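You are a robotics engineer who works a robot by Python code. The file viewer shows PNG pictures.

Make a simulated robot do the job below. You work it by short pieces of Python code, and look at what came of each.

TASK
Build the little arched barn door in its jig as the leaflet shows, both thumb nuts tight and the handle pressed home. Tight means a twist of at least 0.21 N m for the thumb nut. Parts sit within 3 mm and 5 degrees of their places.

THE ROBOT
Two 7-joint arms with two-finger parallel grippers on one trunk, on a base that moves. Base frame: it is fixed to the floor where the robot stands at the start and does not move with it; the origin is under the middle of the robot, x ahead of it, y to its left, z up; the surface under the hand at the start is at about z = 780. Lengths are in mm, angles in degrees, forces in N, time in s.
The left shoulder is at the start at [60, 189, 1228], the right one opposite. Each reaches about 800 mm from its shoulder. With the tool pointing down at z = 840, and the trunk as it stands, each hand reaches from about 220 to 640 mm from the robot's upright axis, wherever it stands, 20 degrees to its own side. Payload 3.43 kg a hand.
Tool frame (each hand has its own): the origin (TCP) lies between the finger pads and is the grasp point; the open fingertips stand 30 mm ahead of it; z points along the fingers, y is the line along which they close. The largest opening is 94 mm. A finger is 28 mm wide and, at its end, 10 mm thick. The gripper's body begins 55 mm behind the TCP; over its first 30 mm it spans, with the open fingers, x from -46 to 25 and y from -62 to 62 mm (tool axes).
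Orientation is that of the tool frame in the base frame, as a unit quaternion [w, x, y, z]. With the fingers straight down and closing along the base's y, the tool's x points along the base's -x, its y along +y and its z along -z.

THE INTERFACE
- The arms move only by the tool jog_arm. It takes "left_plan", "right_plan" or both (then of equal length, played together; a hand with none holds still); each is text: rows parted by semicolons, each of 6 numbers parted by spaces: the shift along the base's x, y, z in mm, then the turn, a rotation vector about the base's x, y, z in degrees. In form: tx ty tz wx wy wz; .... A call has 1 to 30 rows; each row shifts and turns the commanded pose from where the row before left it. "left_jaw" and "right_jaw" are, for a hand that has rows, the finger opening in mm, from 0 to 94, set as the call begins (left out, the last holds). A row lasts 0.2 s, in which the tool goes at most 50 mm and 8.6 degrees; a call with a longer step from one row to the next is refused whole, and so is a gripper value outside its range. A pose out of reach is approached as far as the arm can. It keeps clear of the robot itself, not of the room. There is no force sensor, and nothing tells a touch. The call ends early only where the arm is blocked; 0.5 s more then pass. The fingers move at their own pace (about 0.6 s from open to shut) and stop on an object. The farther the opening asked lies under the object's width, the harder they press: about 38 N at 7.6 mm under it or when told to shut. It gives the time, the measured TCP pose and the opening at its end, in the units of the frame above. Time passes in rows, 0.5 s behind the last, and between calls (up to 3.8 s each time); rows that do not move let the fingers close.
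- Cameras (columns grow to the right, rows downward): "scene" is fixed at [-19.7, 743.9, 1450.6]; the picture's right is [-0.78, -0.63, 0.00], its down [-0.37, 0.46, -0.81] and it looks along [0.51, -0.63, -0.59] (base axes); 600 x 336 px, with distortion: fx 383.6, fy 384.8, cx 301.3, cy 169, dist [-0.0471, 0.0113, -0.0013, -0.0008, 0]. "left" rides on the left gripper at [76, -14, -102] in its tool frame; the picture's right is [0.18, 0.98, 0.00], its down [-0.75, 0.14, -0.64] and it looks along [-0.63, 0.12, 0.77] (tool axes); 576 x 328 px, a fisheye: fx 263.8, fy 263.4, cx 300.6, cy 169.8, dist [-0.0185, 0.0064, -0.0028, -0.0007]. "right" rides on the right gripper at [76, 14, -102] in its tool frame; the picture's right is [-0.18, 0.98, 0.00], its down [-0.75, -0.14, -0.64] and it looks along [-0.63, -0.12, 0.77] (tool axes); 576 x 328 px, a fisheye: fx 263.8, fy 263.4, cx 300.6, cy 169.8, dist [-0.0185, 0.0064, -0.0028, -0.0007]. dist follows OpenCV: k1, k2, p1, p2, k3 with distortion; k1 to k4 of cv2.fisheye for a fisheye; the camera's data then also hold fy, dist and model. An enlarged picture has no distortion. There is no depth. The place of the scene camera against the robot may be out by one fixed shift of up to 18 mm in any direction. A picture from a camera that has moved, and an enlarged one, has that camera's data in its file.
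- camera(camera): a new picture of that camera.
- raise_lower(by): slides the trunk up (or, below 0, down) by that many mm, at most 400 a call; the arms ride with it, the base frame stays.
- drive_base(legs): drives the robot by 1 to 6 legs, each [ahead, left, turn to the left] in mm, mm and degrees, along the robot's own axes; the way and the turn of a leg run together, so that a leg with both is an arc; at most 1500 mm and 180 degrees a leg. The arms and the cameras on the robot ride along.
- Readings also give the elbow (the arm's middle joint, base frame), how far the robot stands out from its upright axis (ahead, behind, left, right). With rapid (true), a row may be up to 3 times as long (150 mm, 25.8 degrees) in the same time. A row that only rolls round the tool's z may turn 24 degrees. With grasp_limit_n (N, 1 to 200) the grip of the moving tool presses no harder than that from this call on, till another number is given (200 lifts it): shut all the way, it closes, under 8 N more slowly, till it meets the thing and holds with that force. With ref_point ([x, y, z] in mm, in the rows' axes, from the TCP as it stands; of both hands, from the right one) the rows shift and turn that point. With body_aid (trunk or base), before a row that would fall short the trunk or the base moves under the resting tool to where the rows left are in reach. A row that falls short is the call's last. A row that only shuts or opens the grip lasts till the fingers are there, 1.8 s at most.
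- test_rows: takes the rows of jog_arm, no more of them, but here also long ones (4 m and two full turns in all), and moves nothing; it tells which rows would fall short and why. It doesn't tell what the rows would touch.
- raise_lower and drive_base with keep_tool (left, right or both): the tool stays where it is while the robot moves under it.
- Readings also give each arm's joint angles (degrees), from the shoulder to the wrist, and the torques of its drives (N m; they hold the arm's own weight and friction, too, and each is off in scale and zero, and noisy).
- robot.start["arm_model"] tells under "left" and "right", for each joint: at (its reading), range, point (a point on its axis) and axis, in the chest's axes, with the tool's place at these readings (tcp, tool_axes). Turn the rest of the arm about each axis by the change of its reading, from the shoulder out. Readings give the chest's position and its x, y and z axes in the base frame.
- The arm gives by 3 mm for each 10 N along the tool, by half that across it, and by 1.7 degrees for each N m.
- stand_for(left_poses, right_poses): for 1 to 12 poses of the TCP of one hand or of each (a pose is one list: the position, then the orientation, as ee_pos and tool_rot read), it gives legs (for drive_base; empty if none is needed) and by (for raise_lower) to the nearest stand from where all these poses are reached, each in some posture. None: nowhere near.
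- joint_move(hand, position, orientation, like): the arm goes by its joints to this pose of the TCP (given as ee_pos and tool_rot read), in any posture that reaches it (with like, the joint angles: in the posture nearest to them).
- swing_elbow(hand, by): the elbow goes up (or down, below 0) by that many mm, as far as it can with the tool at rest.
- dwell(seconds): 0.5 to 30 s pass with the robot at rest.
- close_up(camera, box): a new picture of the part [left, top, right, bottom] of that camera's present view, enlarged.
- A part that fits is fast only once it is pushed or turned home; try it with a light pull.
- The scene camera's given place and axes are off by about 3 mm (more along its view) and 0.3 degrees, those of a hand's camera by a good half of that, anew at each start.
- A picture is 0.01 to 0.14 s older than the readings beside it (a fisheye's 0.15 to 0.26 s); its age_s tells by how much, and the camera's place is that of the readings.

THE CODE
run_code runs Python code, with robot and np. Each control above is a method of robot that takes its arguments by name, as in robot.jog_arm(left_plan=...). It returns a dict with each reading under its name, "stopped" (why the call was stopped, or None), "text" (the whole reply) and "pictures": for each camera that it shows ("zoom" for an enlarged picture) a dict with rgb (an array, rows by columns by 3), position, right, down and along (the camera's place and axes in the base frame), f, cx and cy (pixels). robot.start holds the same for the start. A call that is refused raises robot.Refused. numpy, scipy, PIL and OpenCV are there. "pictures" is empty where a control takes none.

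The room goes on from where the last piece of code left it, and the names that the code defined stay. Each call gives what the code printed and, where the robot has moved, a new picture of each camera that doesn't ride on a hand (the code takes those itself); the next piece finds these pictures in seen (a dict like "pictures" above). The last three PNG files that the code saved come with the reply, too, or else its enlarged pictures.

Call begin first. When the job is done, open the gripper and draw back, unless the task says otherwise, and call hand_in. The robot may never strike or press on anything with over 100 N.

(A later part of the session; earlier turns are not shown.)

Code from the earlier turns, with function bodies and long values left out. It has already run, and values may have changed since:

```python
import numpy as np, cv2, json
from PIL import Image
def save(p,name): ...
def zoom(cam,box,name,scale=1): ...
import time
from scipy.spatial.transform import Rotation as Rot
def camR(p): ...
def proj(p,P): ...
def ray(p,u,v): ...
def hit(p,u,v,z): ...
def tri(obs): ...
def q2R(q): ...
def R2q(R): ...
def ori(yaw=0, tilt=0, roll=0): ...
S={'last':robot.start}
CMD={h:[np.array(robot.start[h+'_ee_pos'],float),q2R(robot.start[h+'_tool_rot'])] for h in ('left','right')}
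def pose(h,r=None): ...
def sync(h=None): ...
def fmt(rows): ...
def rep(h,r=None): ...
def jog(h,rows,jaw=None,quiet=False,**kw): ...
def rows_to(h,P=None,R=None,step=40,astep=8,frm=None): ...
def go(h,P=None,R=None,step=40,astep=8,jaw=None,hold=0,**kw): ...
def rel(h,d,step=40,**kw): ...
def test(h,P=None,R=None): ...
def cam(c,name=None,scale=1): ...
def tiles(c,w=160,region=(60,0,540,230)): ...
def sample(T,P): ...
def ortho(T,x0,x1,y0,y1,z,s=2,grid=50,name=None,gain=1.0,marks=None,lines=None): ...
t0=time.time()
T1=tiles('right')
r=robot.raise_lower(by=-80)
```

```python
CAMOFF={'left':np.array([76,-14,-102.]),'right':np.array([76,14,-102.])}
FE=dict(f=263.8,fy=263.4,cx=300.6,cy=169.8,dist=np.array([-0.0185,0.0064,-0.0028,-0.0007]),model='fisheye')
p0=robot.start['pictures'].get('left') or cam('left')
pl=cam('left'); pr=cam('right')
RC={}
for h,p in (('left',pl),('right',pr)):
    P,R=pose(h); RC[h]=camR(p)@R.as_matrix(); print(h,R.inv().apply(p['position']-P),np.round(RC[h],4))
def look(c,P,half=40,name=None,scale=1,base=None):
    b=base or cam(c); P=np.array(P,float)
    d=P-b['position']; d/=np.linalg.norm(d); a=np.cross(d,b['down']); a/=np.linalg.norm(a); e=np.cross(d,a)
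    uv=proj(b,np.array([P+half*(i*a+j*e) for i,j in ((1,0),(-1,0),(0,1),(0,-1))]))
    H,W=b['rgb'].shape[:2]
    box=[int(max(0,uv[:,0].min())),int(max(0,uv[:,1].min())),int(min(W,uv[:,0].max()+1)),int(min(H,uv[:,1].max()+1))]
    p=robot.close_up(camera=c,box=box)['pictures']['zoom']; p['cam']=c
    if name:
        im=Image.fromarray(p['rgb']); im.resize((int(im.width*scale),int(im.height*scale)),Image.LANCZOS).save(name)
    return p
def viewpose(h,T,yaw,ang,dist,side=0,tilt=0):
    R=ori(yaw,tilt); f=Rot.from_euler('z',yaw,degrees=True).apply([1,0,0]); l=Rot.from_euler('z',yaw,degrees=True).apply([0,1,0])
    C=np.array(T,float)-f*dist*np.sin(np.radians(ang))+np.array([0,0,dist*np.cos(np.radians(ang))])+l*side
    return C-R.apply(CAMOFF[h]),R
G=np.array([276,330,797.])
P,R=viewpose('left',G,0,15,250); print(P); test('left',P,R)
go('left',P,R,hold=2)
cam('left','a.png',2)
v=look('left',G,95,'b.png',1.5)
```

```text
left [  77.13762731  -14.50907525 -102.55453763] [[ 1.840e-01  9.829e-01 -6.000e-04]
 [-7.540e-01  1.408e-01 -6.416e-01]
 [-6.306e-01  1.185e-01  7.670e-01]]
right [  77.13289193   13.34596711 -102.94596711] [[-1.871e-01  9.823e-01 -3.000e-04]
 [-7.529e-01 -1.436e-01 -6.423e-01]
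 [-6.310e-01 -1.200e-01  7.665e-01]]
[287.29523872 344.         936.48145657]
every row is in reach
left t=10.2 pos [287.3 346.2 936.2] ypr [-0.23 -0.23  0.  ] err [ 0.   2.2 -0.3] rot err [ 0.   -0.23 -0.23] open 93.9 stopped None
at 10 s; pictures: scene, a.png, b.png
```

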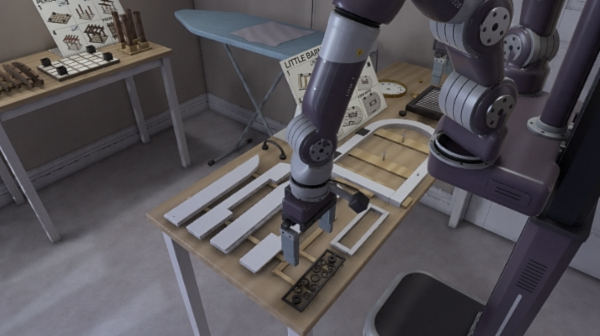

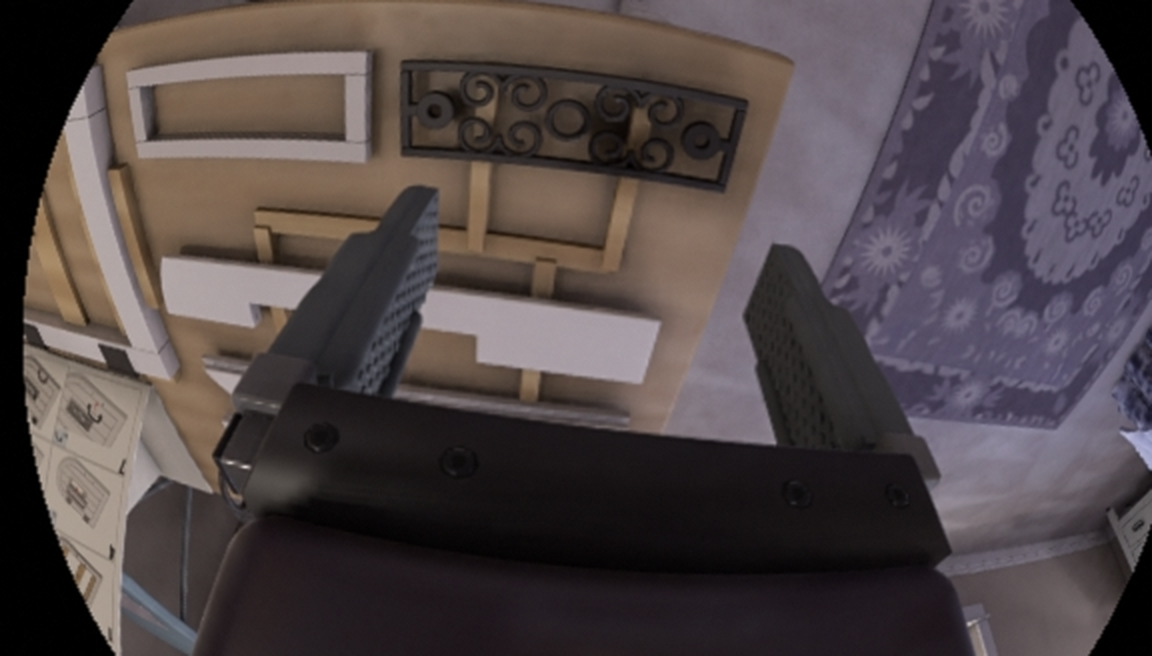

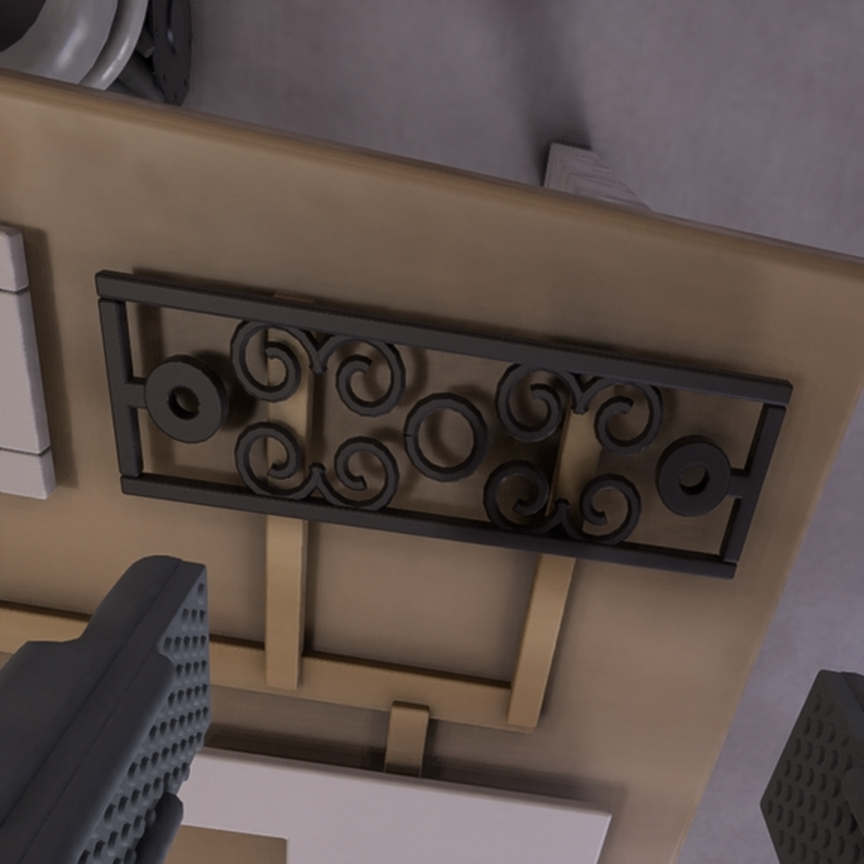

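```python
VG=[]
def rec(h,p):
    p['tcp'],p['R']=pose(h); return p
VG.append(rec('left',v))
for yaw,ang,dist,side in [(0,25,200,0),(-45,22,220,0),(-90,24,230,0),(-90,22,300,0),(-135,22,230,0),(45,22,220,0),(90,24,230,0),(90,22,300,0),(135,22,230,0)]:
    P,R=viewpose('left',G,yaw,ang,dist,side)
    if abs((R*CMD['left'][1].inv()).magnitude())>np.radians(100): go('left',[300,330,930],ori(0))
    r=go('left',P,R,hold=3)
    v=rec('left',look('left',G,90)); VG.append(v)
    print('   off',np.round(v['R'].inv().apply(v['position']-v['tcp']),2), np.round((Rot.from_matrix(camR(v)@v['R'].as_matrix()@RC['left'].T)).as_rotvec(degrees=True),2))
ims=[ortho(v,240,315,235,425,797,s=3,grid=25) for v in VG]
Image.fromarray(np.vstack([np.hstack(ims[i:i+2]) for i in range(0,10,2)])).save('a.png')
```

```text
left t=11.3 pos [264.8 346.5 874.5] ypr [-0.23 -0.11  0.11] err [-2.7  2.5 -1.8] rot err [ 0.11 -0.11 -0.23] open 93.9 stopped None
   off [  74.54  -15.09 -102.18] [0.02 0.14 0.17]
left t=13.7 pos [280.3 345.2 899. ] ypr [-4.477e+01  2.000e-02 -2.600e-01] err [-1.1  0.8  0. ] rot err [-0.17  0.19  0.23] open 93.9 stopped None
   off [  76.24  -13.66 -102.92] [-0.04  0.15  0.04]
left t=15.6 pos [288.1 346.1 906.1] ypr [-8.984e+01 -8.000e-02 -2.400e-01] err [-1.9 -1.4  1. ] rot err [-0.08  0.24  0.16] open 93.9 stopped None
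   off [  76.8   -14.91 -101.45] [-0.01  0.06  0.14]
left t=16.7 pos [290.6 367.9 973.1] ypr [-8.968e+01 -8.000e-02 -2.400e-01] err [ 0.6  1.5 -0.1] rot err [-0.08  0.24  0.32] open 93.9 stopped None
   off [  75.65  -16.91 -102.44] [0.04 0.06 0.04]
left t=18.1 pos [290.  345.2 935.8] ypr [-116.24   -0.14   -1.3 ] err [-3.1 17.9 27.5] rot err [ 0.65  1.14 18.75] open 93.9 stopped None
   off [  75.41  -13.94 -100.79] [ 0.03 -0.01  0.01]
left t=21.9 pos [297.5 345.  957. ] ypr [19.11  0.42 -1.09] err [-2.5 15.  27. ] rot err [-1.15  0.23 19.11] open 93.9 stopped None
left t=23.9 pos [260.6 351.3 927.6] ypr [64.01  0.45 -0.94] err [-1.  15.9 28.6] rot err [-0.91 -0.5  19.01] open 93.9 stopped None
   off [  75.51  -13.38 -100.71] [0.1  0.11 0.05]
left t=25.8 pos [259.7 330.7 933.4] ypr [108.96   0.    -0.99] err [-2.3 18.2 28.3] rot err [ 0.16 -0.98 18.96] open 93.9 stopped None
   off [  75.89  -14.29 -102.67] [ 0.02 -0.02  0.08]
left t=26.9 pos [ 257.2  311.4 1002.8] ypr [108.8   -0.    -0.99] err [-4.8 17.8 29.6] rot err [ 0.16 -0.98 18.8 ] open 93.9 stopped None
   off [  76.84  -15.2  -101.85] [ 0.08 -0.12  0.1 ]
left t=28.8 pos [269.9 331.3 936.5] ypr [ 1.5376e+02  1.5000e-01 -8.6000e-01] err [-3.4 18.4 28.2] rot err [ 0.61 -0.63 18.76] open 93.9 stopped None
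   off [  75.92  -12.95 -101.82] [0.02 0.04 0.16]
at 29 s; pictures: scene, a.png
```

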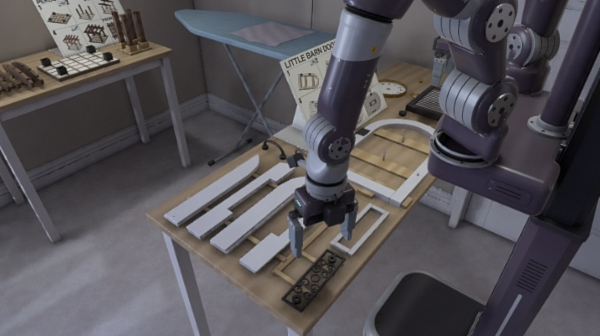

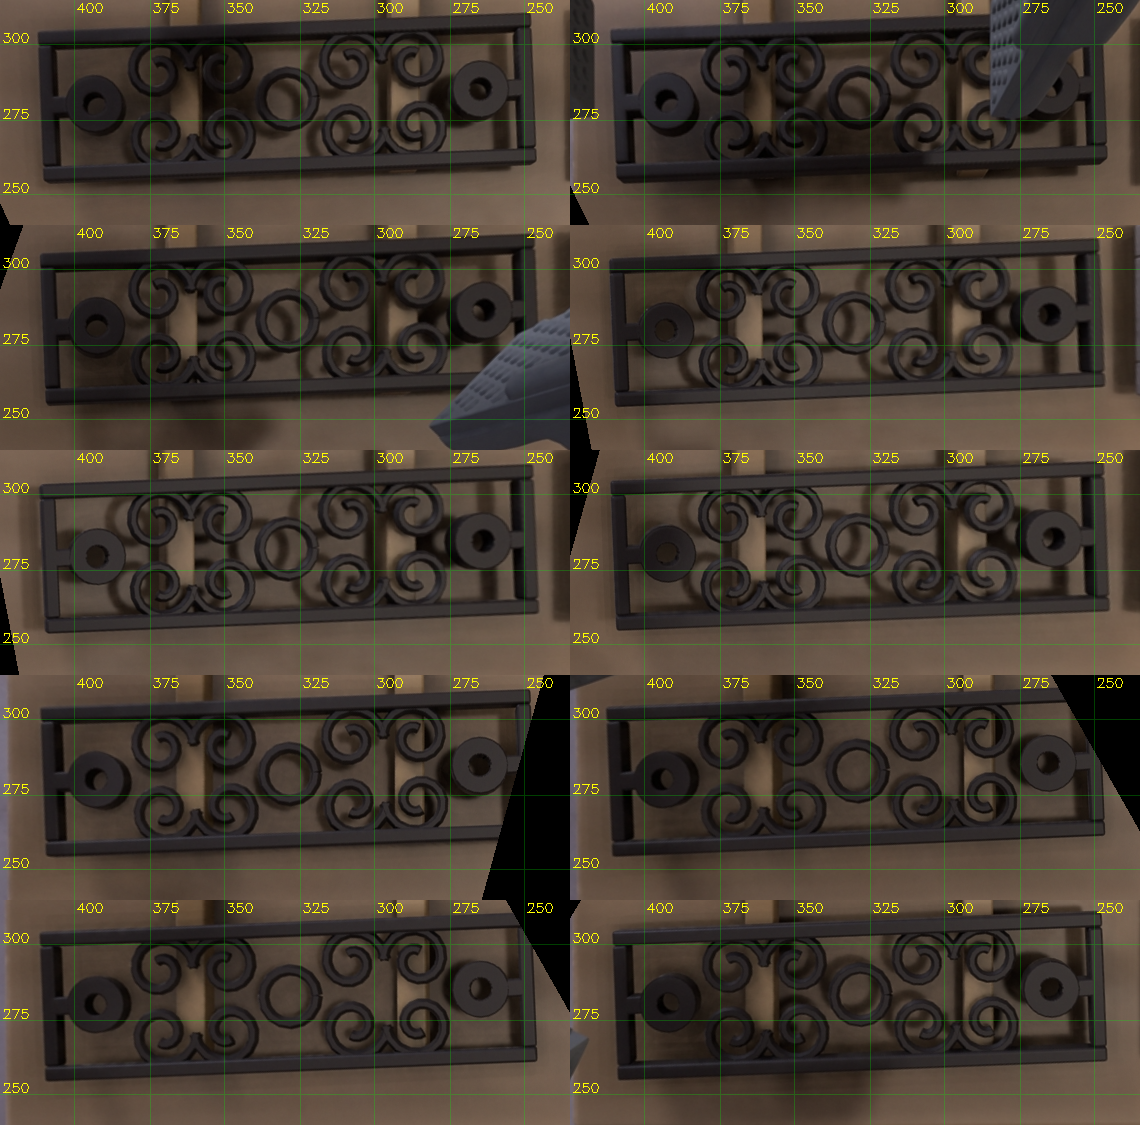

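```python
def jog(h,rows,jaw=None,quiet=False,**kw):
    for i in range(0,len(rows),30):
        part=rows[i:i+30]; a={h+'_plan':fmt(part)}; a.update(kw)
        if jaw is not None: a[h+'_jaw']=float(jaw)
        r=robot.jog_arm(**a); S['last']=r
        for w in part:
            CMD[h][0]=CMD[h][0]+np.array(w[:3]); CMD[h][1]=Rot.from_rotvec(w[3:],degrees=True)*CMD[h][1]
        extra=[l for l in r['text'].split('\n') if not any(l.startswith(k) for k in ('clock','left_','right_','trunk travel','robot x','stands out','chest','left joints allow','right joints allow'))]
        if r['stopped'] or any('short' in l for l in extra):
            print('STOPPED/SHORT:',r['stopped'],extra); rep(h); sync(h); raise RuntimeError('move ended early')
        if extra: print(extra)
    if not quiet: rep(h)
    return r
sync('left')
def gmask(im):
    f=im.astype(np.float32)+1; c=(f[...,0]-f[...,2])/(f[...,0]+f[...,2])
    return np.clip((0.16-cv2.GaussianBlur(c,(0,0),1))/0.10,0,1).astype(np.float32)
s=8
cent=[(281,361),(282.5,329),(284,297)]
zg=795.5
obs=[]
for k,(cx_,cy_) in enumerate(cent):
    hw=14 if k==1 else 17
    ref=gmask(ortho(VG[4],cx_-hw,cx_+hw,cy_-hw,cy_+hw,zg,s=s,grid=0))
    for i,v in enumerate(VG):
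        im=gmask(ortho(v,cx_-hw-3,cx_+hw+3,cy_-hw-3,cy_+hw+3,zg,s=s,grid=0))
        m=cv2.matchTemplate(im,ref,cv2.TM_CCOEFF_NORMED); _,mx,_,loc=cv2.minMaxLoc(m)
        dx=-(loc[1]/s-3); dy=-(loc[0]/s-3)
        print(k,i,round(mx,2),dx,dy,end=' | ')
        if mx>0.6: obs.append((k,i,np.array([cx_+dx,cy_+dy,zg])))
    print()
from scipy.optimize import least_squares
def resid(x,usetcp=False):
    out=[]
    for k,i,Pw in obs:
        v=VG[i]; Rt=camR(v).T@RC['left']  # tool->base
        d=Pw-v['position']; d/=np.linalg.norm(d)
        o=v['position']+Rt@x[:3]; d=Rt@Rot.from_rotvec(x[3:6],degrees=True).apply(Rt.T@d)
        X=x[6+3*k:9+3*k]; e=o+d*(X[2]-o[2])/d[2]-X; out+=list(e[:2]/0.25)
    return np.r_[out,x[:3]/1.5,x[3:6]/0.17]
x0=np.r_[np.zeros(6),np.array([[a,b,zg] for a,b in cent]).ravel()]
sol=least_squares(resid,x0); print(np.round(sol.x,2)); print(np.round(sol.fun[:-6].reshape(-1,2)*0.25,2).T)
print(np.round(np.sqrt(np.diag(np.linalg.inv(sol.jac.T@sol.jac))),2))
```

```text
0 0 0.89 0.75 0.75 | 0 1 0.8 1.625 0.125 | 0 2 0.93 1.75 -0.0 | 0 3 0.98 0.375 0.625 | 0 4 1.0 -0.0 -0.0 | 0 5 0.96 1.0 -0.125 | 0 6 0.88 0.5 0.125 | 0 7 0.85 0.875 1.25 | 0 8 0.87 0.75 0.25 | 0 9 0.89 1.0 -0.375 | 
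1 0 0.91 0.625 0.625 | 1 1 0.89 1.625 0.125 | 1 2 0.95 1.75 -0.125 | 1 3 0.98 0.375 0.875 | 1 4 1.0 -0.0 -0.0 | 1 5 0.97 1.0 -0.25 | 1 6 0.92 0.375 0.25 | 1 7 0.89 0.875 1.125 | 1 8 0.9 0.625 0.25 | 1 9 0.92 0.875 -0.25 | 
2 0 0.92 0.625 0.5 | 2 1 0.72 1.5 0.125 | 2 2 0.94 1.75 -0.25 | 2 3 0.97 0.375 1.0 | 2 4 1.0 -0.0 -0.0 | 2 5 0.97 0.875 -0.25 | 2 6 0.89 0.25 0.375 | 2 7 0.88 0.875 1.125 | 2 8 0.88 0.625 0.25 | 2 9 0.9 0.75 -0.125 | 
[-9.9000e-01 -2.9000e-01  1.3500e+00  7.0000e-02 -3.0000e-02 -4.1000e-01
  2.8151e+02  3.6103e+02  7.9796e+02  2.8317e+02  3.2955e+02  7.9793e+02
  2.8483e+02  2.9807e+02  7.9791e+02]
[[ 0.04  0.06  0.62 -0.4  -0.66  0.34 -0.28  0.1  -0.16  0.34 -0.02  0.13
   0.68 -0.36 -0.62  0.38 -0.36  0.14 -0.23  0.26  0.04  0.07  0.73 -0.32
  -0.57  0.3  -0.44  0.19 -0.18  0.18]
 [ 0.16 -0.4  -0.2   0.64 -0.01 -0.18 -0.21  0.81  0.   -0.62  0.03 -0.24
  -0.27  0.93 -0.11 -0.32 -0.07  0.68 -0.12 -0.51 -0.12 -0.1  -0.35  1.09
  -0.21 -0.35  0.05  0.66 -0.25 -0.41]]
[0.47 0.34 1.47 0.08 0.07 0.14 0.1  0.11 1.62 0.1  0.1  1.62 0.15 0.18
 1.61]
at 29 s; pictures: none, as the robot has not moved
```

```python
RC['left']=Rot.from_matrix([camR(v)@v['R'].as_matrix() for v in VG]).mean().as_matrix(); print(RC['left'])
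go('left',[330,250,930],ori(90)); go('left',[330,150,930],ori(0),hold=2)
def toolframe(p,h=None):
    h=h or p['cam']; Rt=camR(p).T@RC[h]; return np.array(p['position'])-Rt@CAMOFF[h],Rt
def intool(p,h=None):
    h=h or p['cam']; q=dict(p); q['position']=CAMOFF[h].copy(); q['right'],q['down'],q['along']=RC[h]; return q
FV=[]; ims=[]
for op in (94,40,10):
    r=jog('left',[[0]*6]*4,jaw=op,quiet=True); o=r['left_opening']; b=cam('left'); O,Rt=toolframe(b,'left')
    row=[]
    for sg in (-1,1):
        v=look('left',O+Rt@np.array([4,sg*o/2,24]),20,base=b); vt=intool(v); FV.append((o,sg,vt))
        im=v['rgb'].copy(); im=(255*(im/255.)**0.6).astype(np.uint8)
        for X in ([14,sg*o/2,30],[-14,sg*o/2,30],[0,sg*o/2,30],[14,sg*o/2,10],[14,sg*(o/2+10),30]):
            u=proj(vt,np.array(X)); cv2.drawMarker(im,(int(round(u[0])),int(round(u[1]))),(255,0,0),cv2.MARKER_CROSS,12,1)
        row.append(im)
    ims.append(np.vstack(row)); print(o)
Image.fromarray(np.hstack(ims)).save('a.png')
```

```text
[[ 0.1846334   0.98280696  0.00099291]
 [-0.75345205  0.14219456 -0.64194293]
 [-0.63104716  0.11777599  0.76675178]]
left t=30.9 pos [330.9 246.9 929.6] ypr [ 9.008e+01  2.400e-01 -8.000e-02] err [ 0.9 -3.1 -0.4] rot err [-0.24 -0.08  0.08] open 93.9 stopped None
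left t=34.1 pos [332.5 148.2 928.8] ypr [ 0.23  0.   -0.23] err [ 2.5 -1.8 -1.2] rot err [-0.23  0.    0.23] open 93.9 stopped None
93.9
40.2
9.9
at 38 s; pictures: scene, a.png
```

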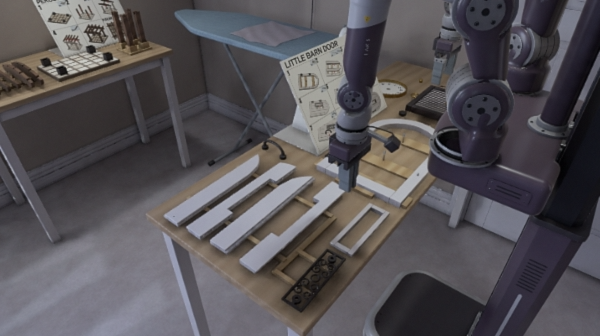

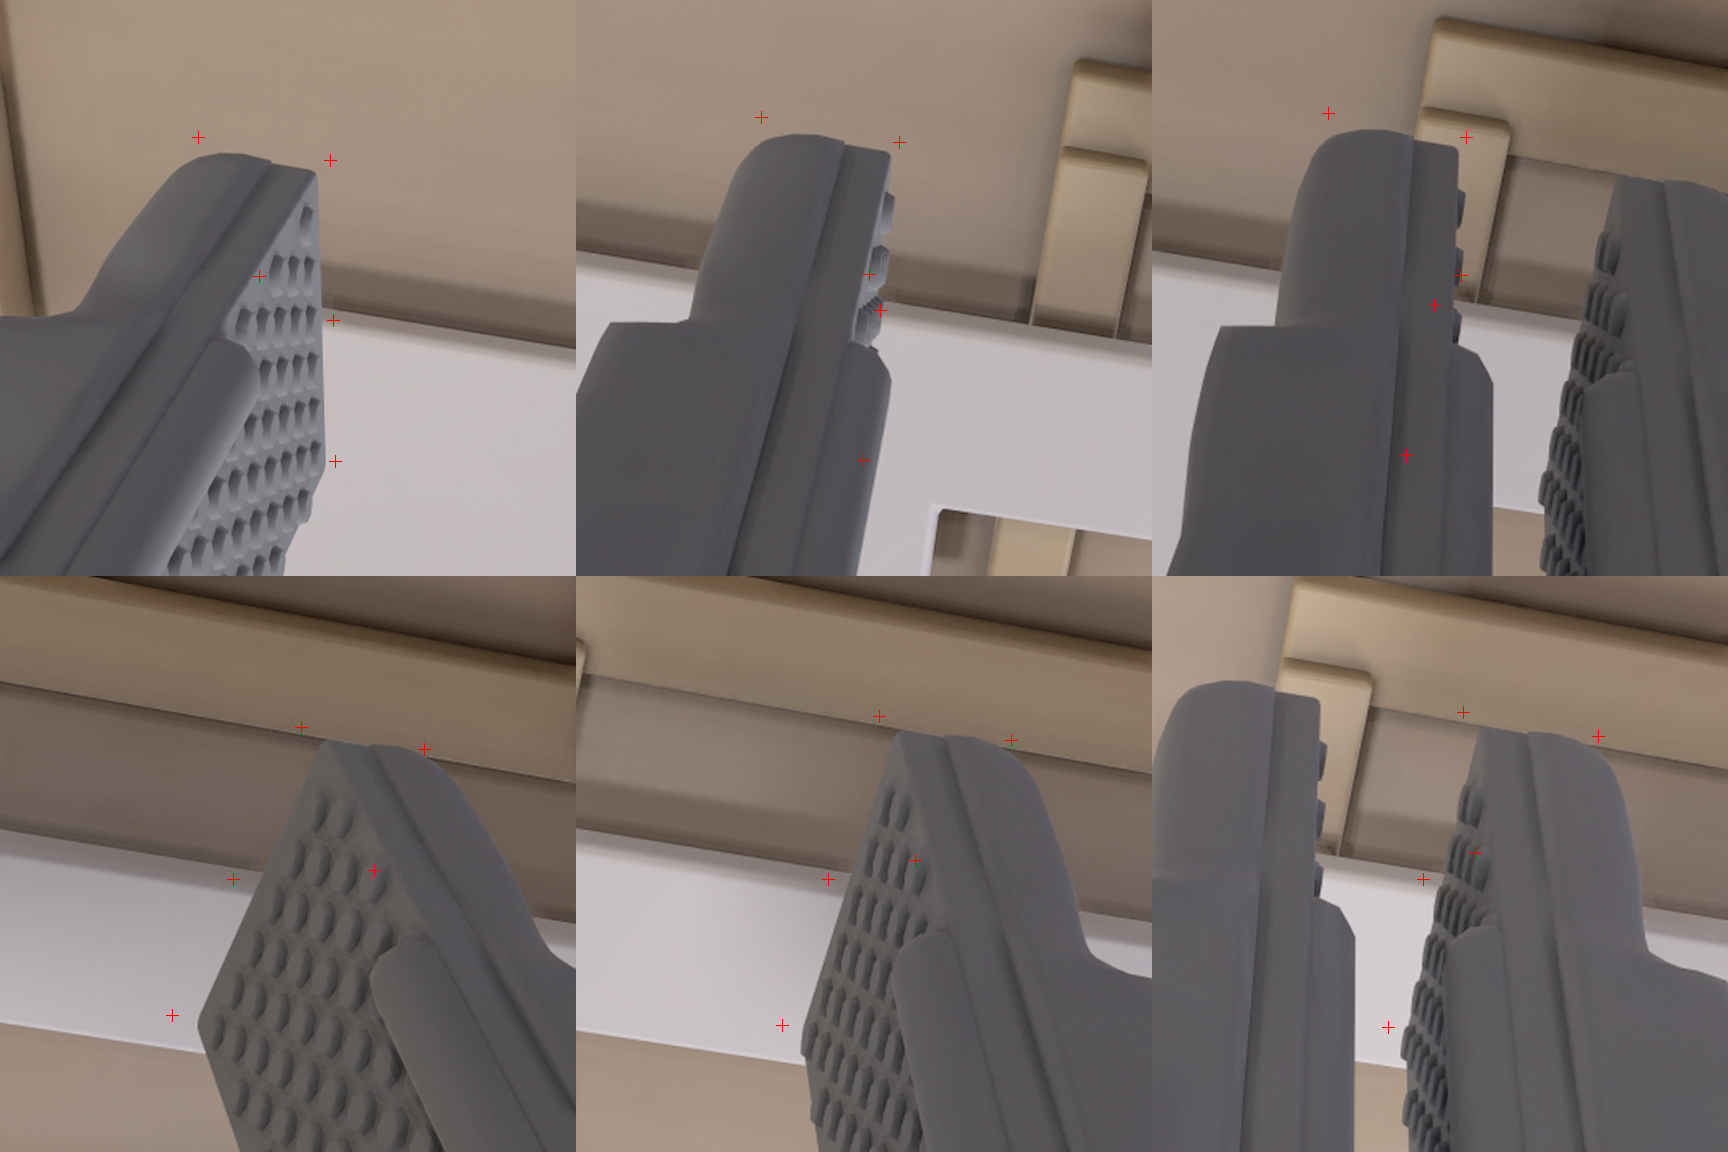

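```python
fo=[(0,1,317,173),(1,1,325,165),(2,1,314,152),(3,1,322,155),(4,1,306,148),(5,1,328,152),(0,-1,325,470),(1,-1,197,449),(3,-1,225,469)]
def resid2(x):
    out=list(resid(x[:15])); out[:-6]=[a*0.25/0.8 for a in out[:-6]]
    w,dd=x[15:17]
    for i,sx,u,v_ in fo:
        o,sg,vt=FV[i]; d=Rot.from_rotvec(x[3:6],degrees=True).apply(ray(vt,u,v_)); O=CAMOFF['left']+x[:3]
        X=np.array([sx*w,sg*(o/2+dd),30]); e=np.cross(X-O,d); out+=list(e/(0.2 if sx>0 else 0.4))
    return np.r_[out,(w-13.5)/0.7,(dd-0.8)/0.5]
sol2=least_squares(resid2,np.r_[sol.x,13.5,0.8]); print(np.round(sol2.x,2)); print(np.round(np.sqrt(np.diag(np.linalg.inv(sol2.jac.T@sol2.jac))),2))
print(np.round(sol2.fun[66:],1))
```

```text
[-1.8000e-01 -6.1000e-01  2.3800e+00 -1.5000e-01 -5.0000e-02  7.0000e-02
  2.8175e+02  3.6108e+02  7.9502e+02  2.8315e+02  3.2932e+02  7.9501e+02
  2.8454e+02  2.9758e+02  7.9502e+02  1.3820e+01  8.1000e-01]
[0.46 0.27 0.5  0.08 0.13 0.11 0.27 0.27 1.05 0.27 0.27 1.05 0.28 0.35
 1.05 0.15 0.12]
[-0.4 -0.7 -0.4 -0.4  0.2 -0.3 -0.1  0.3 -0.   0.4  0.2  0.1  0.4  0.2
  0.2  0.2 -0.1  0.1 -0.3  0.2 -0.2 -0.5  0.6 -0.6 -0.4 -1.4  0.1  0.5
  0. ]
at 38 s; pictures: none, as the robot has not moved
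```

```python
CAL={'left':sol2.x[:6].copy(),'right':np.zeros(6)}
def fix(p,h):
    if h=='scene' or p.get('fixed'): return p
    O,Rt=toolframe(p,h); p['O']=O; p['Rt']=Rt; x=CAL[h]
    p['position']=O+Rt@(CAMOFF[h]+x[:3]); Rc=(Rt@Rot.from_rotvec(x[3:6],degrees=True).as_matrix()@RC[h].T).T
    p['right'],p['down'],p['along']=Rc; p['fixed']=True; p['cam']=h; return p
_look=look; _tiles=tiles
def cam(c,name=None,scale=1):
    p=fix(robot.camera(camera=c)['pictures'][c],c)
    if name:
        im=Image.fromarray(p['rgb']); im.resize((int(im.width*scale),int(im.height*scale)),Image.LANCZOS).save(name)
    return p
def look(c,P,half=40,name=None,scale=1,base=None): return fix(_look(c,P,half,name,scale,base),c)
def tiles(c,**k): return [fix(p,c) for p in _tiles(c,**k)]
def cover(c,x0,x1,y0,y1,z,half=70):
    b=cam(c); T=[]
    nx=max(1,int(np.ceil((x1-x0)/(1.5*half)))); ny=max(1,int(np.ceil((y1-y0)/(1.5*half))))
    for i in range(nx):
        for j in range(ny):
            try: T.append(look(c,[x0+(i+.5)*(x1-x0)/nx,y0+(j+.5)*(y1-y0)/ny,z],half,base=b))
            except robot.Refused as e: pass
    return T
go('left',[500,230,1000],ori(0),jaw=94,hold=3)
TP0=cover('left',390,720,0,450,800,90)
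ortho(TP0,370,730,0,460,800,s=2.6,name='a.png');
```

```text
left t=39.5 pos [502.3 228.3 998.9] ypr [ 0.34  0.   -0.11] err [ 2.3 -1.7 -1.1] rot err [-0.11  0.    0.34] open 93.7 stopped None
at 40 s; pictures: scene, a.png
```

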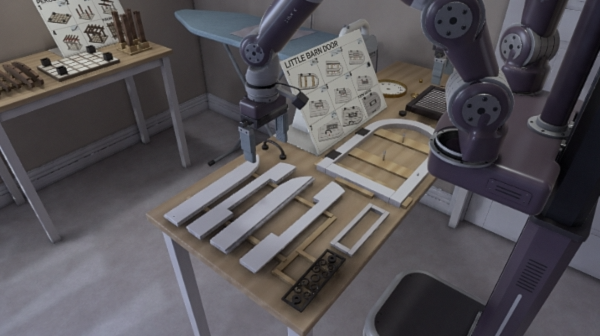

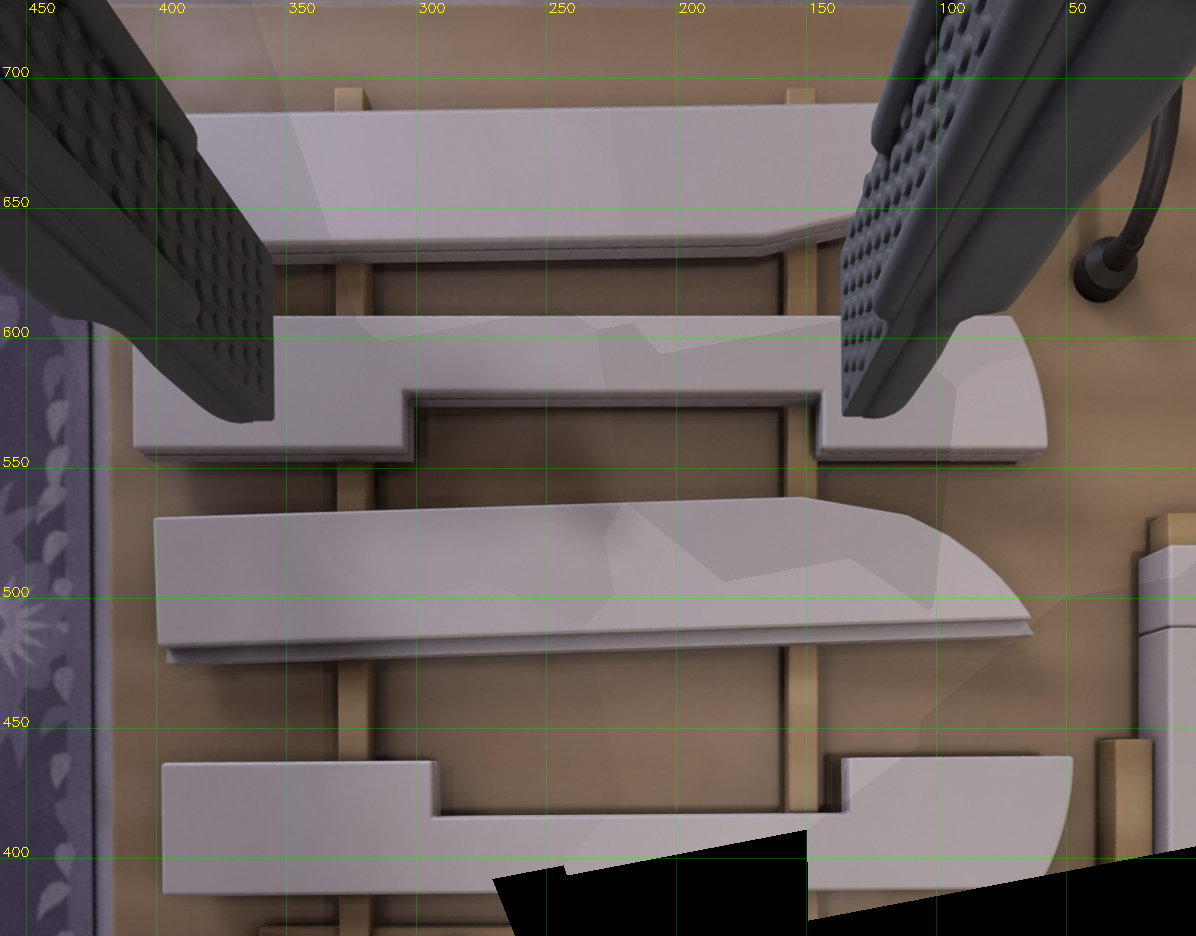

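```python
sb=cam('scene')
a=look('scene',[620,410,796],75,base=sb); b=look('scene',[460,400,796],75,base=sb)
Image.fromarray(np.vstack([a['rgb'],b['rgb']])).resize((1200,1344),Image.LANCZOS).save('a.png')
go('left',[480,370,930],ori(-90),hold=3)
TP1=cover('left',370,700,250,450,800,70)
ortho(TP1,370,730,230,460,800,s=3,name='b.png');
```

```text
left t=42.6 pos [479.8 368.6 929.8] ypr [-89.59  -0.24  -0.24] err [-0.2 -1.4 -0.2] rot err [-0.24  0.24  0.4 ] open 93.7 stopped None
at 43 s; pictures: scene, a.png, b.png
```

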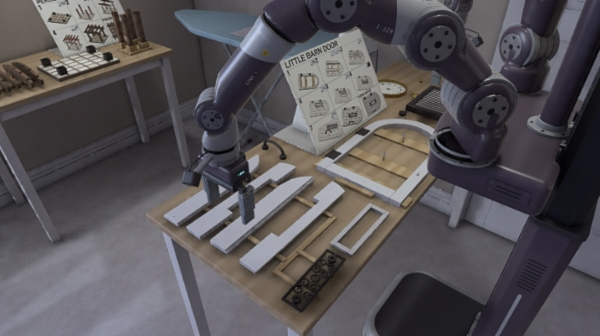

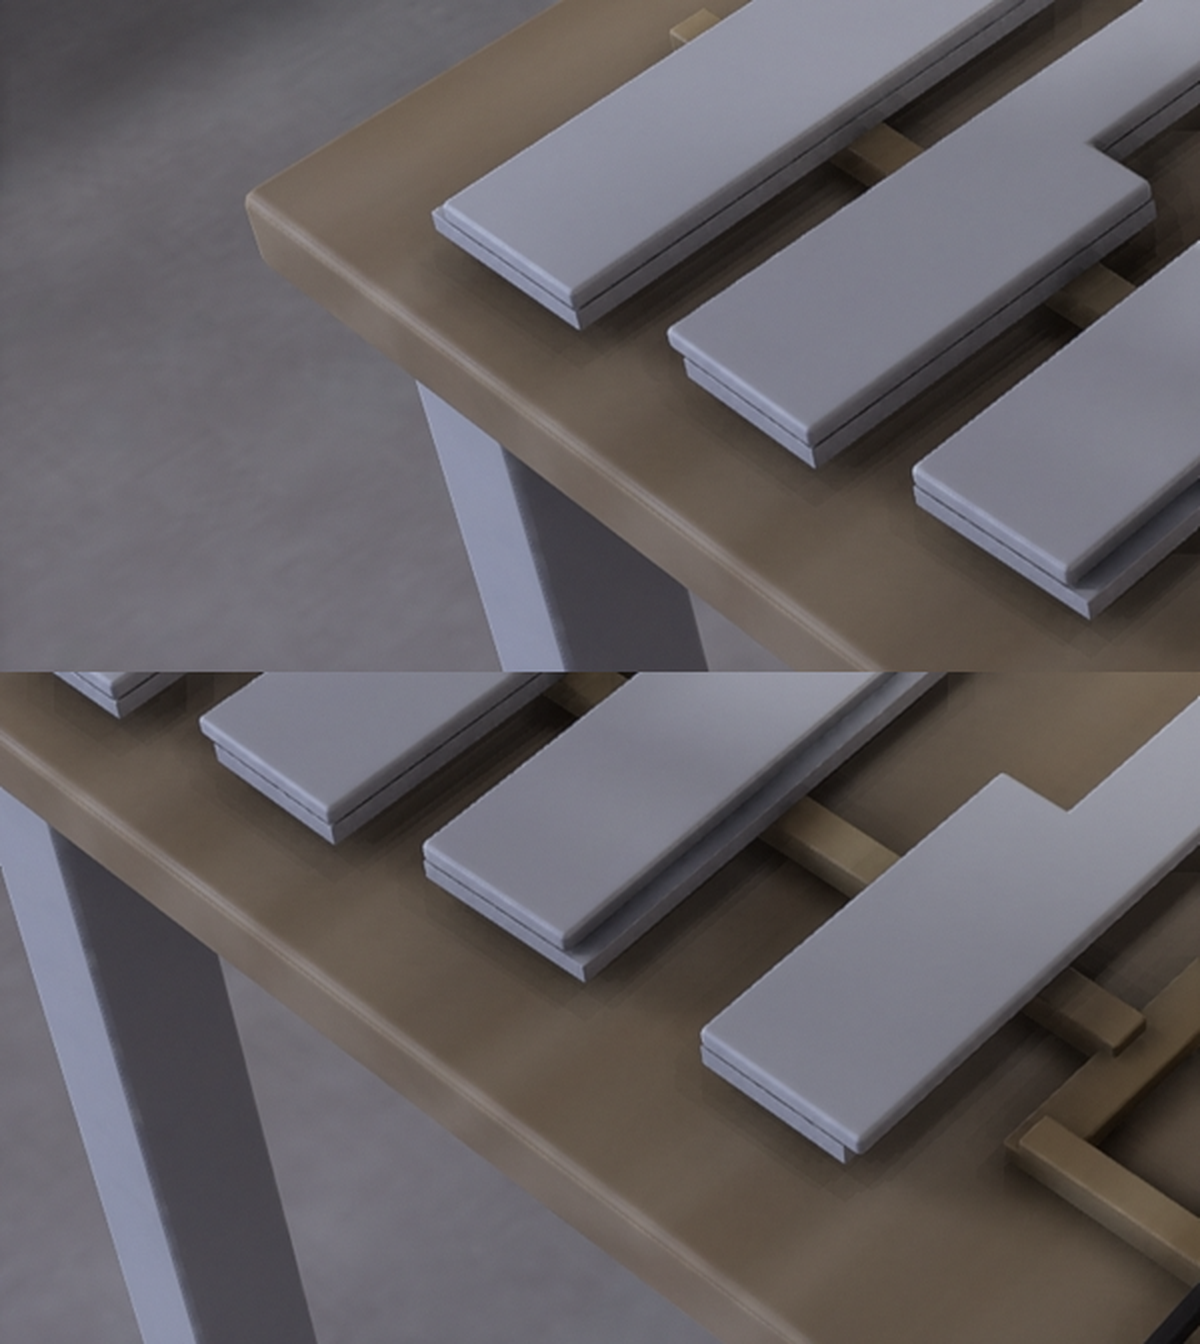

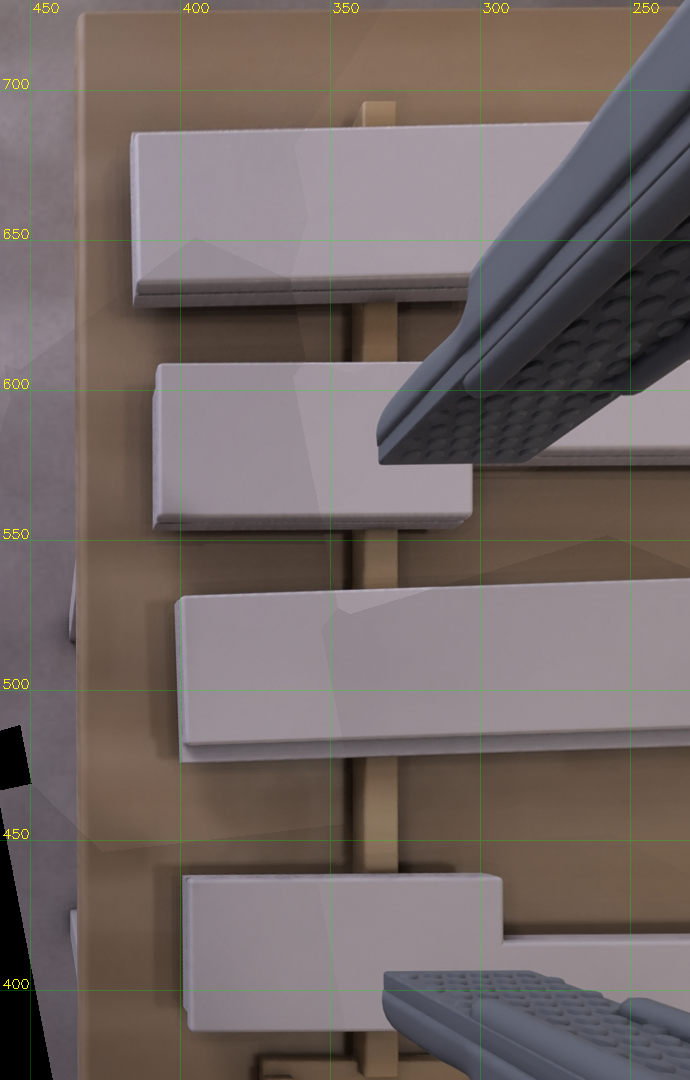

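```python
go('left',[420,150,960],ori(-90)); go('left',[400,-90,950],ori(-90),jaw=0,hold=4)
TJ0=cover('left',250,520,-400,10,805,75)
ortho(TJ0,230,540,-450,30,805,s=3,name='a.png');
print(TJ0[0]['position'])
go('left',[400,-90,950],ori(0)); 
test('left',[400,-290,950],ori(90))
```

```text
left t=44.4 pos [420.8 148.2 959.8] ypr [-89.51  -0.24  -0.24] err [ 0.8 -1.8 -0.2] rot err [-0.24  0.24  0.49] open 93.7 stopped None
left t=47.4 pos [401.7 -91.3 949.7] ypr [-89.84  -0.24  -0.24] err [ 1.7 -1.3 -0.3] rot err [-0.24  0.24  0.16] open 0.0 stopped None
[ 385.69124145  -16.08731442 1048.81836156]
left t=50.3 pos [402.  -91.4 949.4] ypr [ 0.46  0.12 -0.23] err [ 2.  -1.4 -0.6] rot err [-0.23  0.11  0.46] open 0.0 stopped None
every row is in reach
at 50 s; pictures: scene, a.png
```

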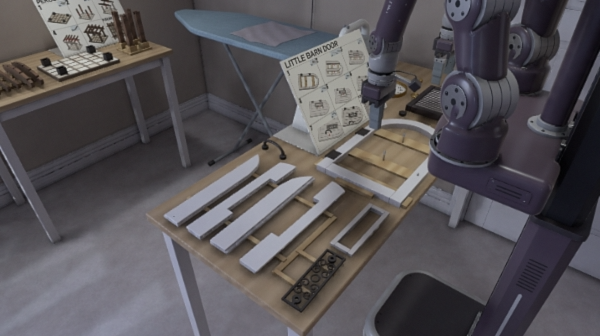

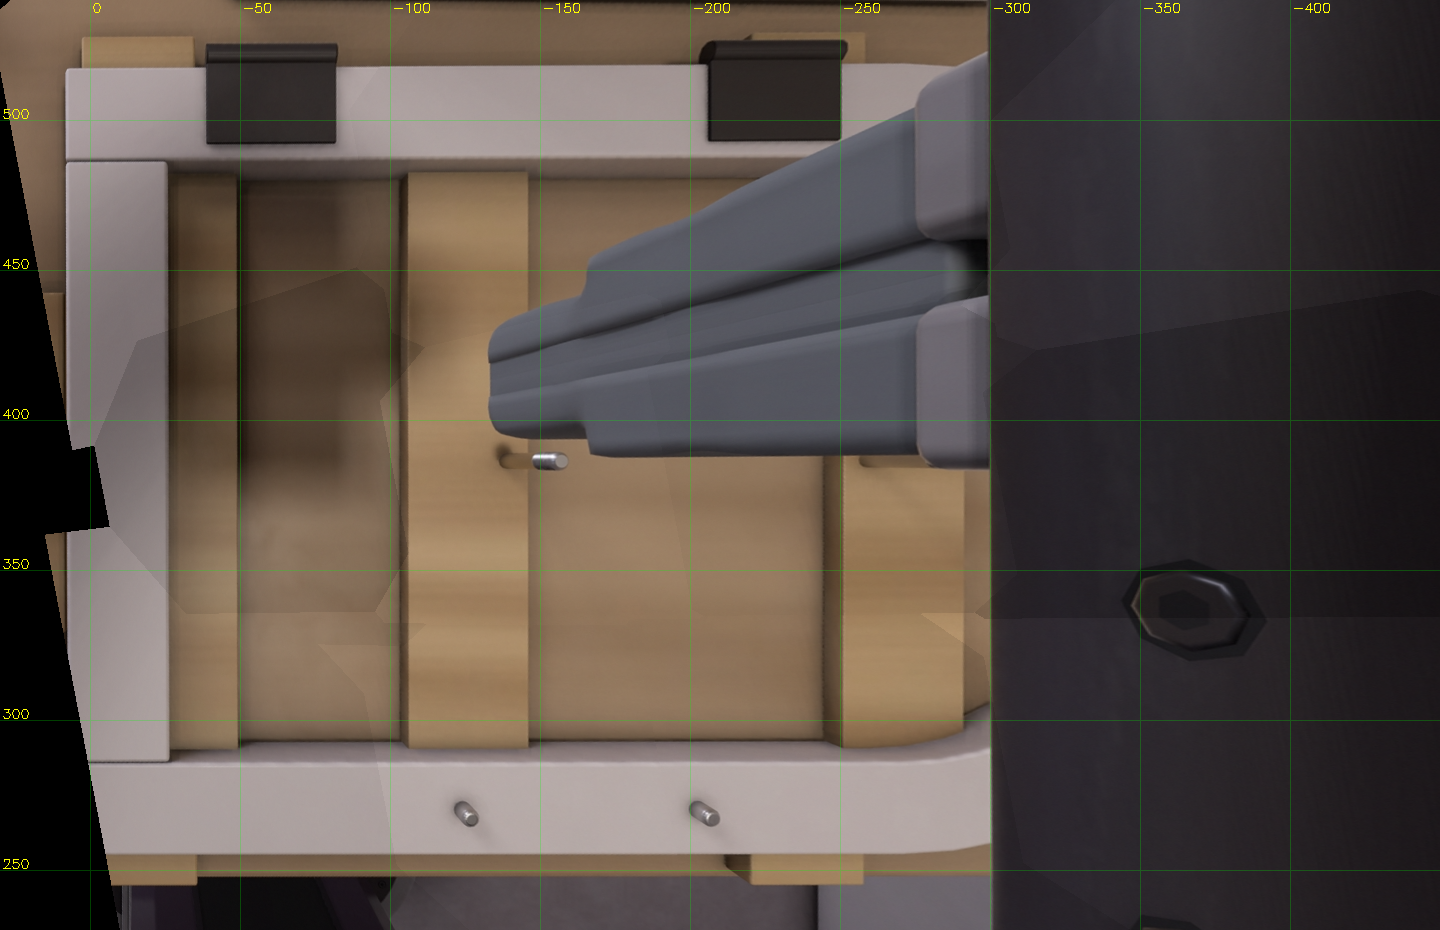

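```python
go('right',[330,-580,1010],ori(0))
go('left',[350,-200,960],ori(0),jaw=94,hold=3)
TJ2=cover('left',270,520,-400,10,805,75)
ortho(TJ2,230,540,-450,30,805,s=3,name='b.png'); print(TJ2[0]['position'])
go('left',[380,-320,950],ori(90),hold=3)
TJ1=cover('left',250,520,-400,-100,805,75)
ortho(TJ1,230,540,-450,30,805,s=3,name='a.png');
print(TJ1[0]['position'])
```

```text
right t=51.6 pos [ 328.5 -583.1 1007.5] ypr [-0.11  0.11  0.11] err [-1.5 -3.1 -2.5] rot err [ 0.11  0.11 -0.11] open 94.1 stopped None
left t=53.3 pos [ 350.2 -201.8  960.5] ypr [ 0.23 -0.11 -0.11] err [ 0.2 -1.8  0.5] rot err [-0.11 -0.11  0.23] open 93.6 stopped None
[ 272.3839705  -217.11452467 1060.41958205]
left t=56.4 pos [ 381.8 -322.7  951. ] ypr [ 9.032e+01 -8.000e-02 -2.400e-01] err [ 1.8 -2.7  1. ] rot err [ 0.08 -0.24  0.32] open 93.6 stopped None
[ 395.91058411 -399.31181593 1050.6188975 ]
at 56 s; pictures: scene, b.png, a.png
```

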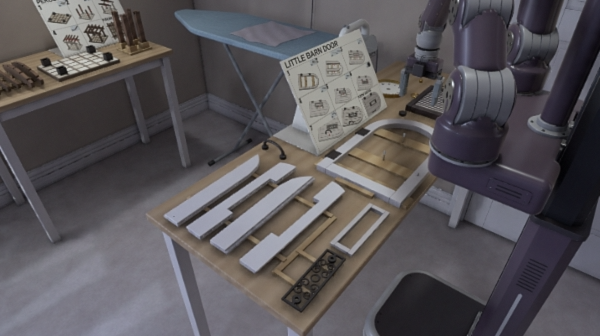

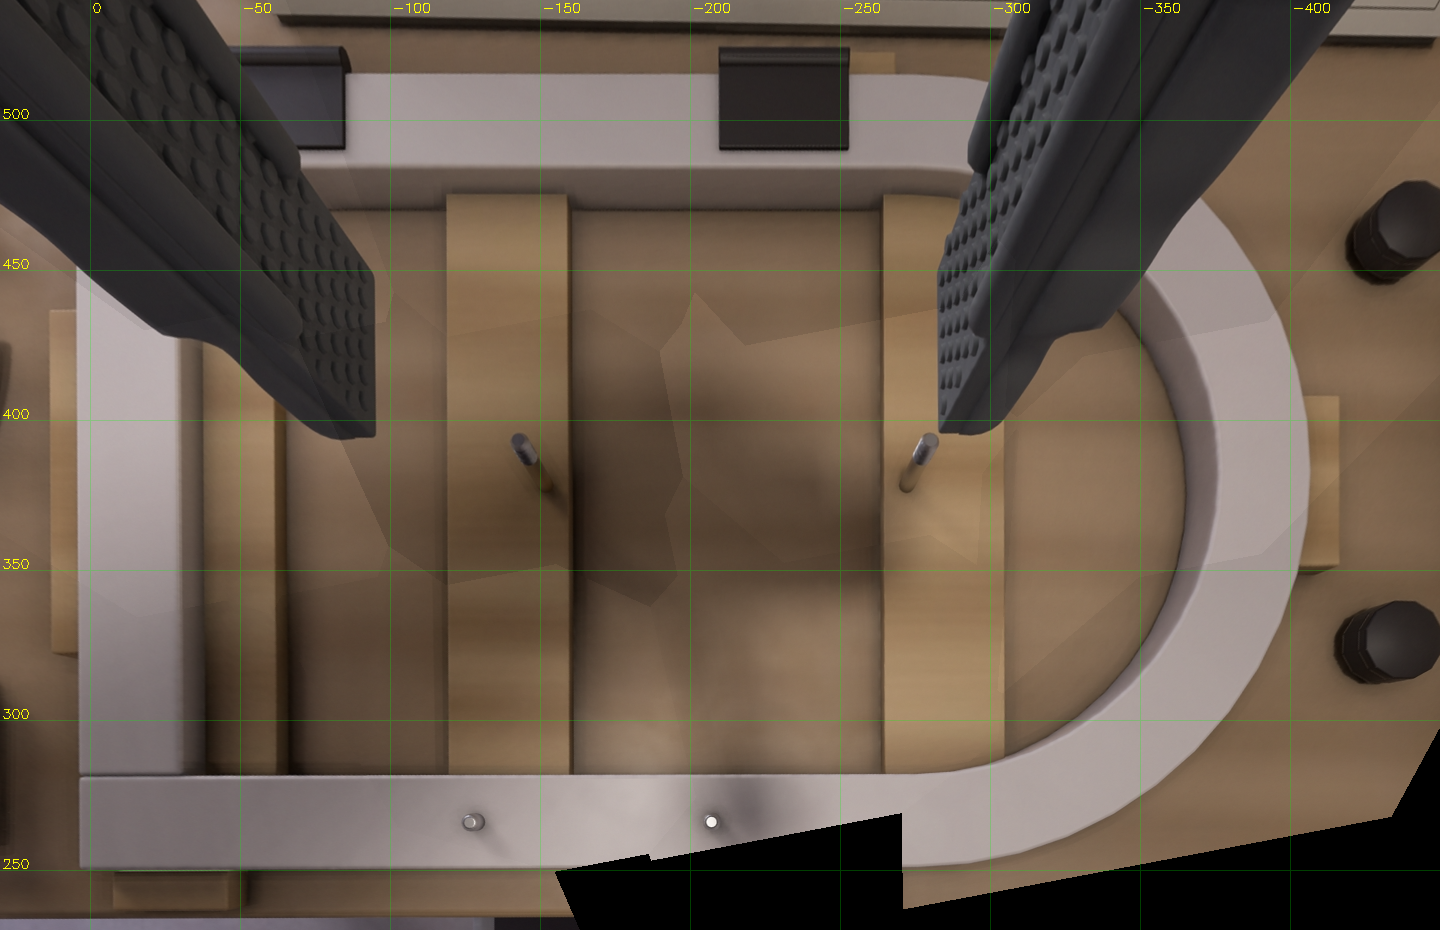

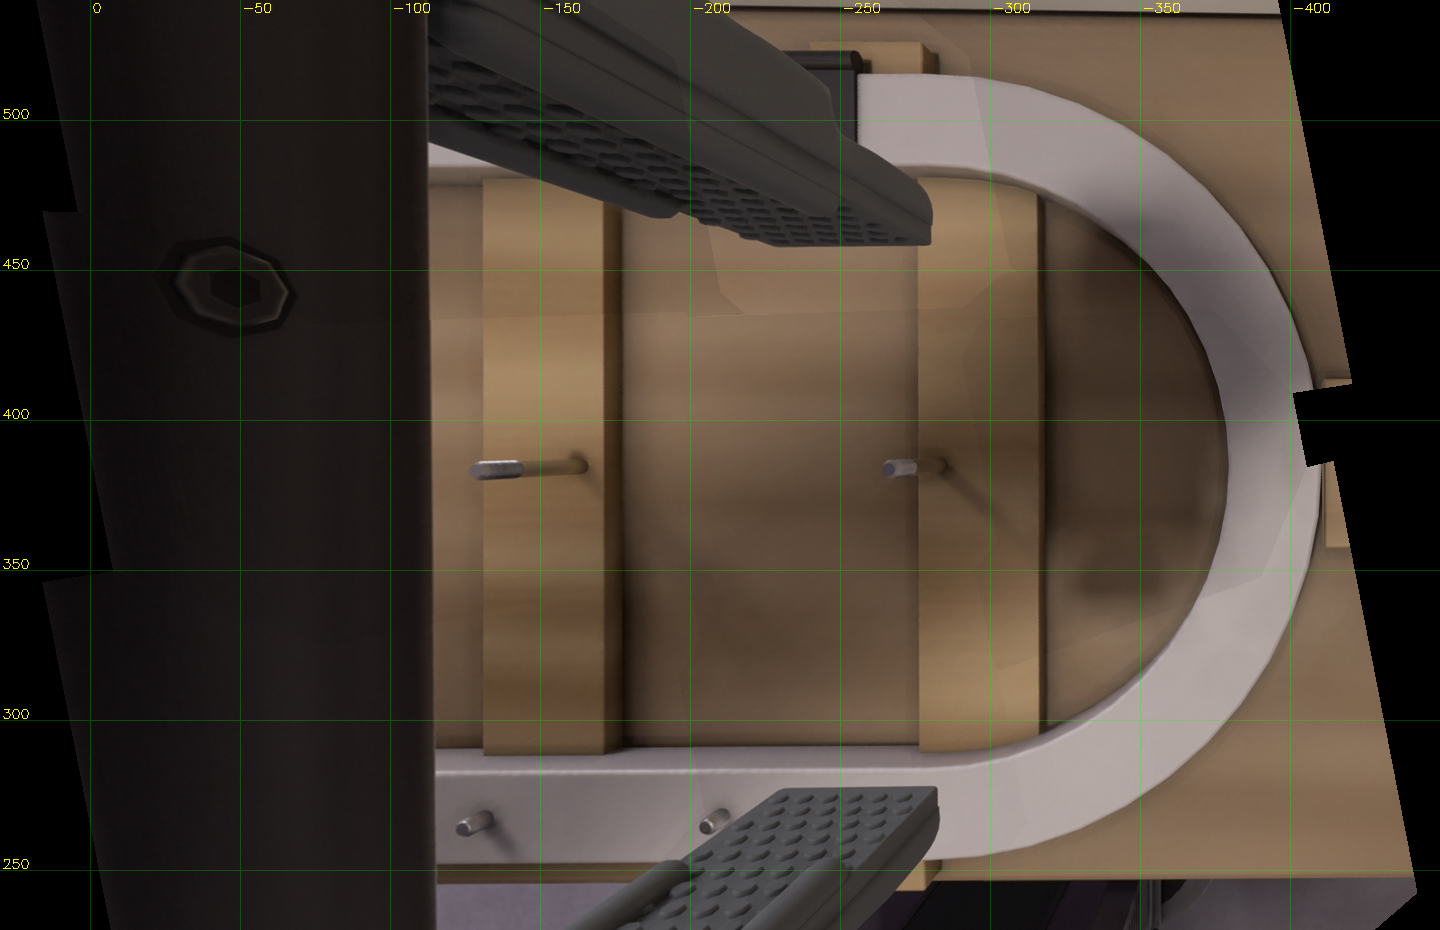

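```python
def triw(obs):
    A=np.zeros((3,3)); b=np.zeros(3); L=[]
    for o,Pw in obs:
        o=np.array(o,float); d=np.array(Pw,float)-o; d/=np.linalg.norm(d); M=np.eye(3)-np.outer(d,d); A+=M; b+=M@o; L.append((o,d))
    X=np.linalg.solve(A,b); return np.round(X,1),np.round([np.linalg.norm(np.cross(X-o,d)) for o,d in L],2)
C={0:TJ0[0]['position'],1:TJ1[0]['position'],2:TJ2[0]['position']}
w=lambda u,v:[540-(v+.5)/3,30-(u+.5)/3,805]
F={'s1top':{0:(561,461),2:(519,440),1:(477,471)},'s1base':{0:(507,460),2:(546,484),1:(579,465)},'s2top':{2:(930,441),1:(889,469)},'s2base':{2:(907,484),1:(938,466),0:(868,460)},
'p1top':{0:(471,819),2:(470,822),1:(463,829)},'p1base':{0:(462,809),2:(476,822),1:(485,820)},'p2top':{0:(712,819),2:(711,822),1:(706,827)},'p2base':{0:(698,809),2:(711,822),1:(722,817)},
'batten':{0:(408,172),2:(447,194),1:(483,180)},'hinge':{0:(841,140),2:(849,149)},'railcorner':{0:(169,761),2:(182,775)}}
for k,d in F.items(): print(k,*triw([(C[i],w(*uv)) for i,uv in d.items()]))
```

```text
s1top [ 385.  -147.8  821.8] [1.13 0.33 1.31]
s1base [ 385.3 -147.7  788.6] [1.24 0.31 1.25]
s2top [ 384.5 -275.9  822.5] [0.11 0.11]
s2base [ 385.1 -275.6  789.2] [0.34 1.36 1.45]
p1top [ 265.9 -127.   806.4] [1.45 0.28 1.47]
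p1base [ 265.7 -126.9  799.7] [1.77 0.07 1.76]
p2top [ 266.1 -207.   806.2] [1.24 0.25 1.09]
p2base [ 266.  -207.1  799.7] [1.48 0.38 1.15]
batten [ 487.5 -112.5  788.5] [1.46 0.71 1.96]
hinge [ 494.5 -254.   800.8] [0.57 0.57]
railcorner [282.5 -26.4 798. ] [0.89 0.89]
at 56 s; pictures: none, as the robot has not moved
```

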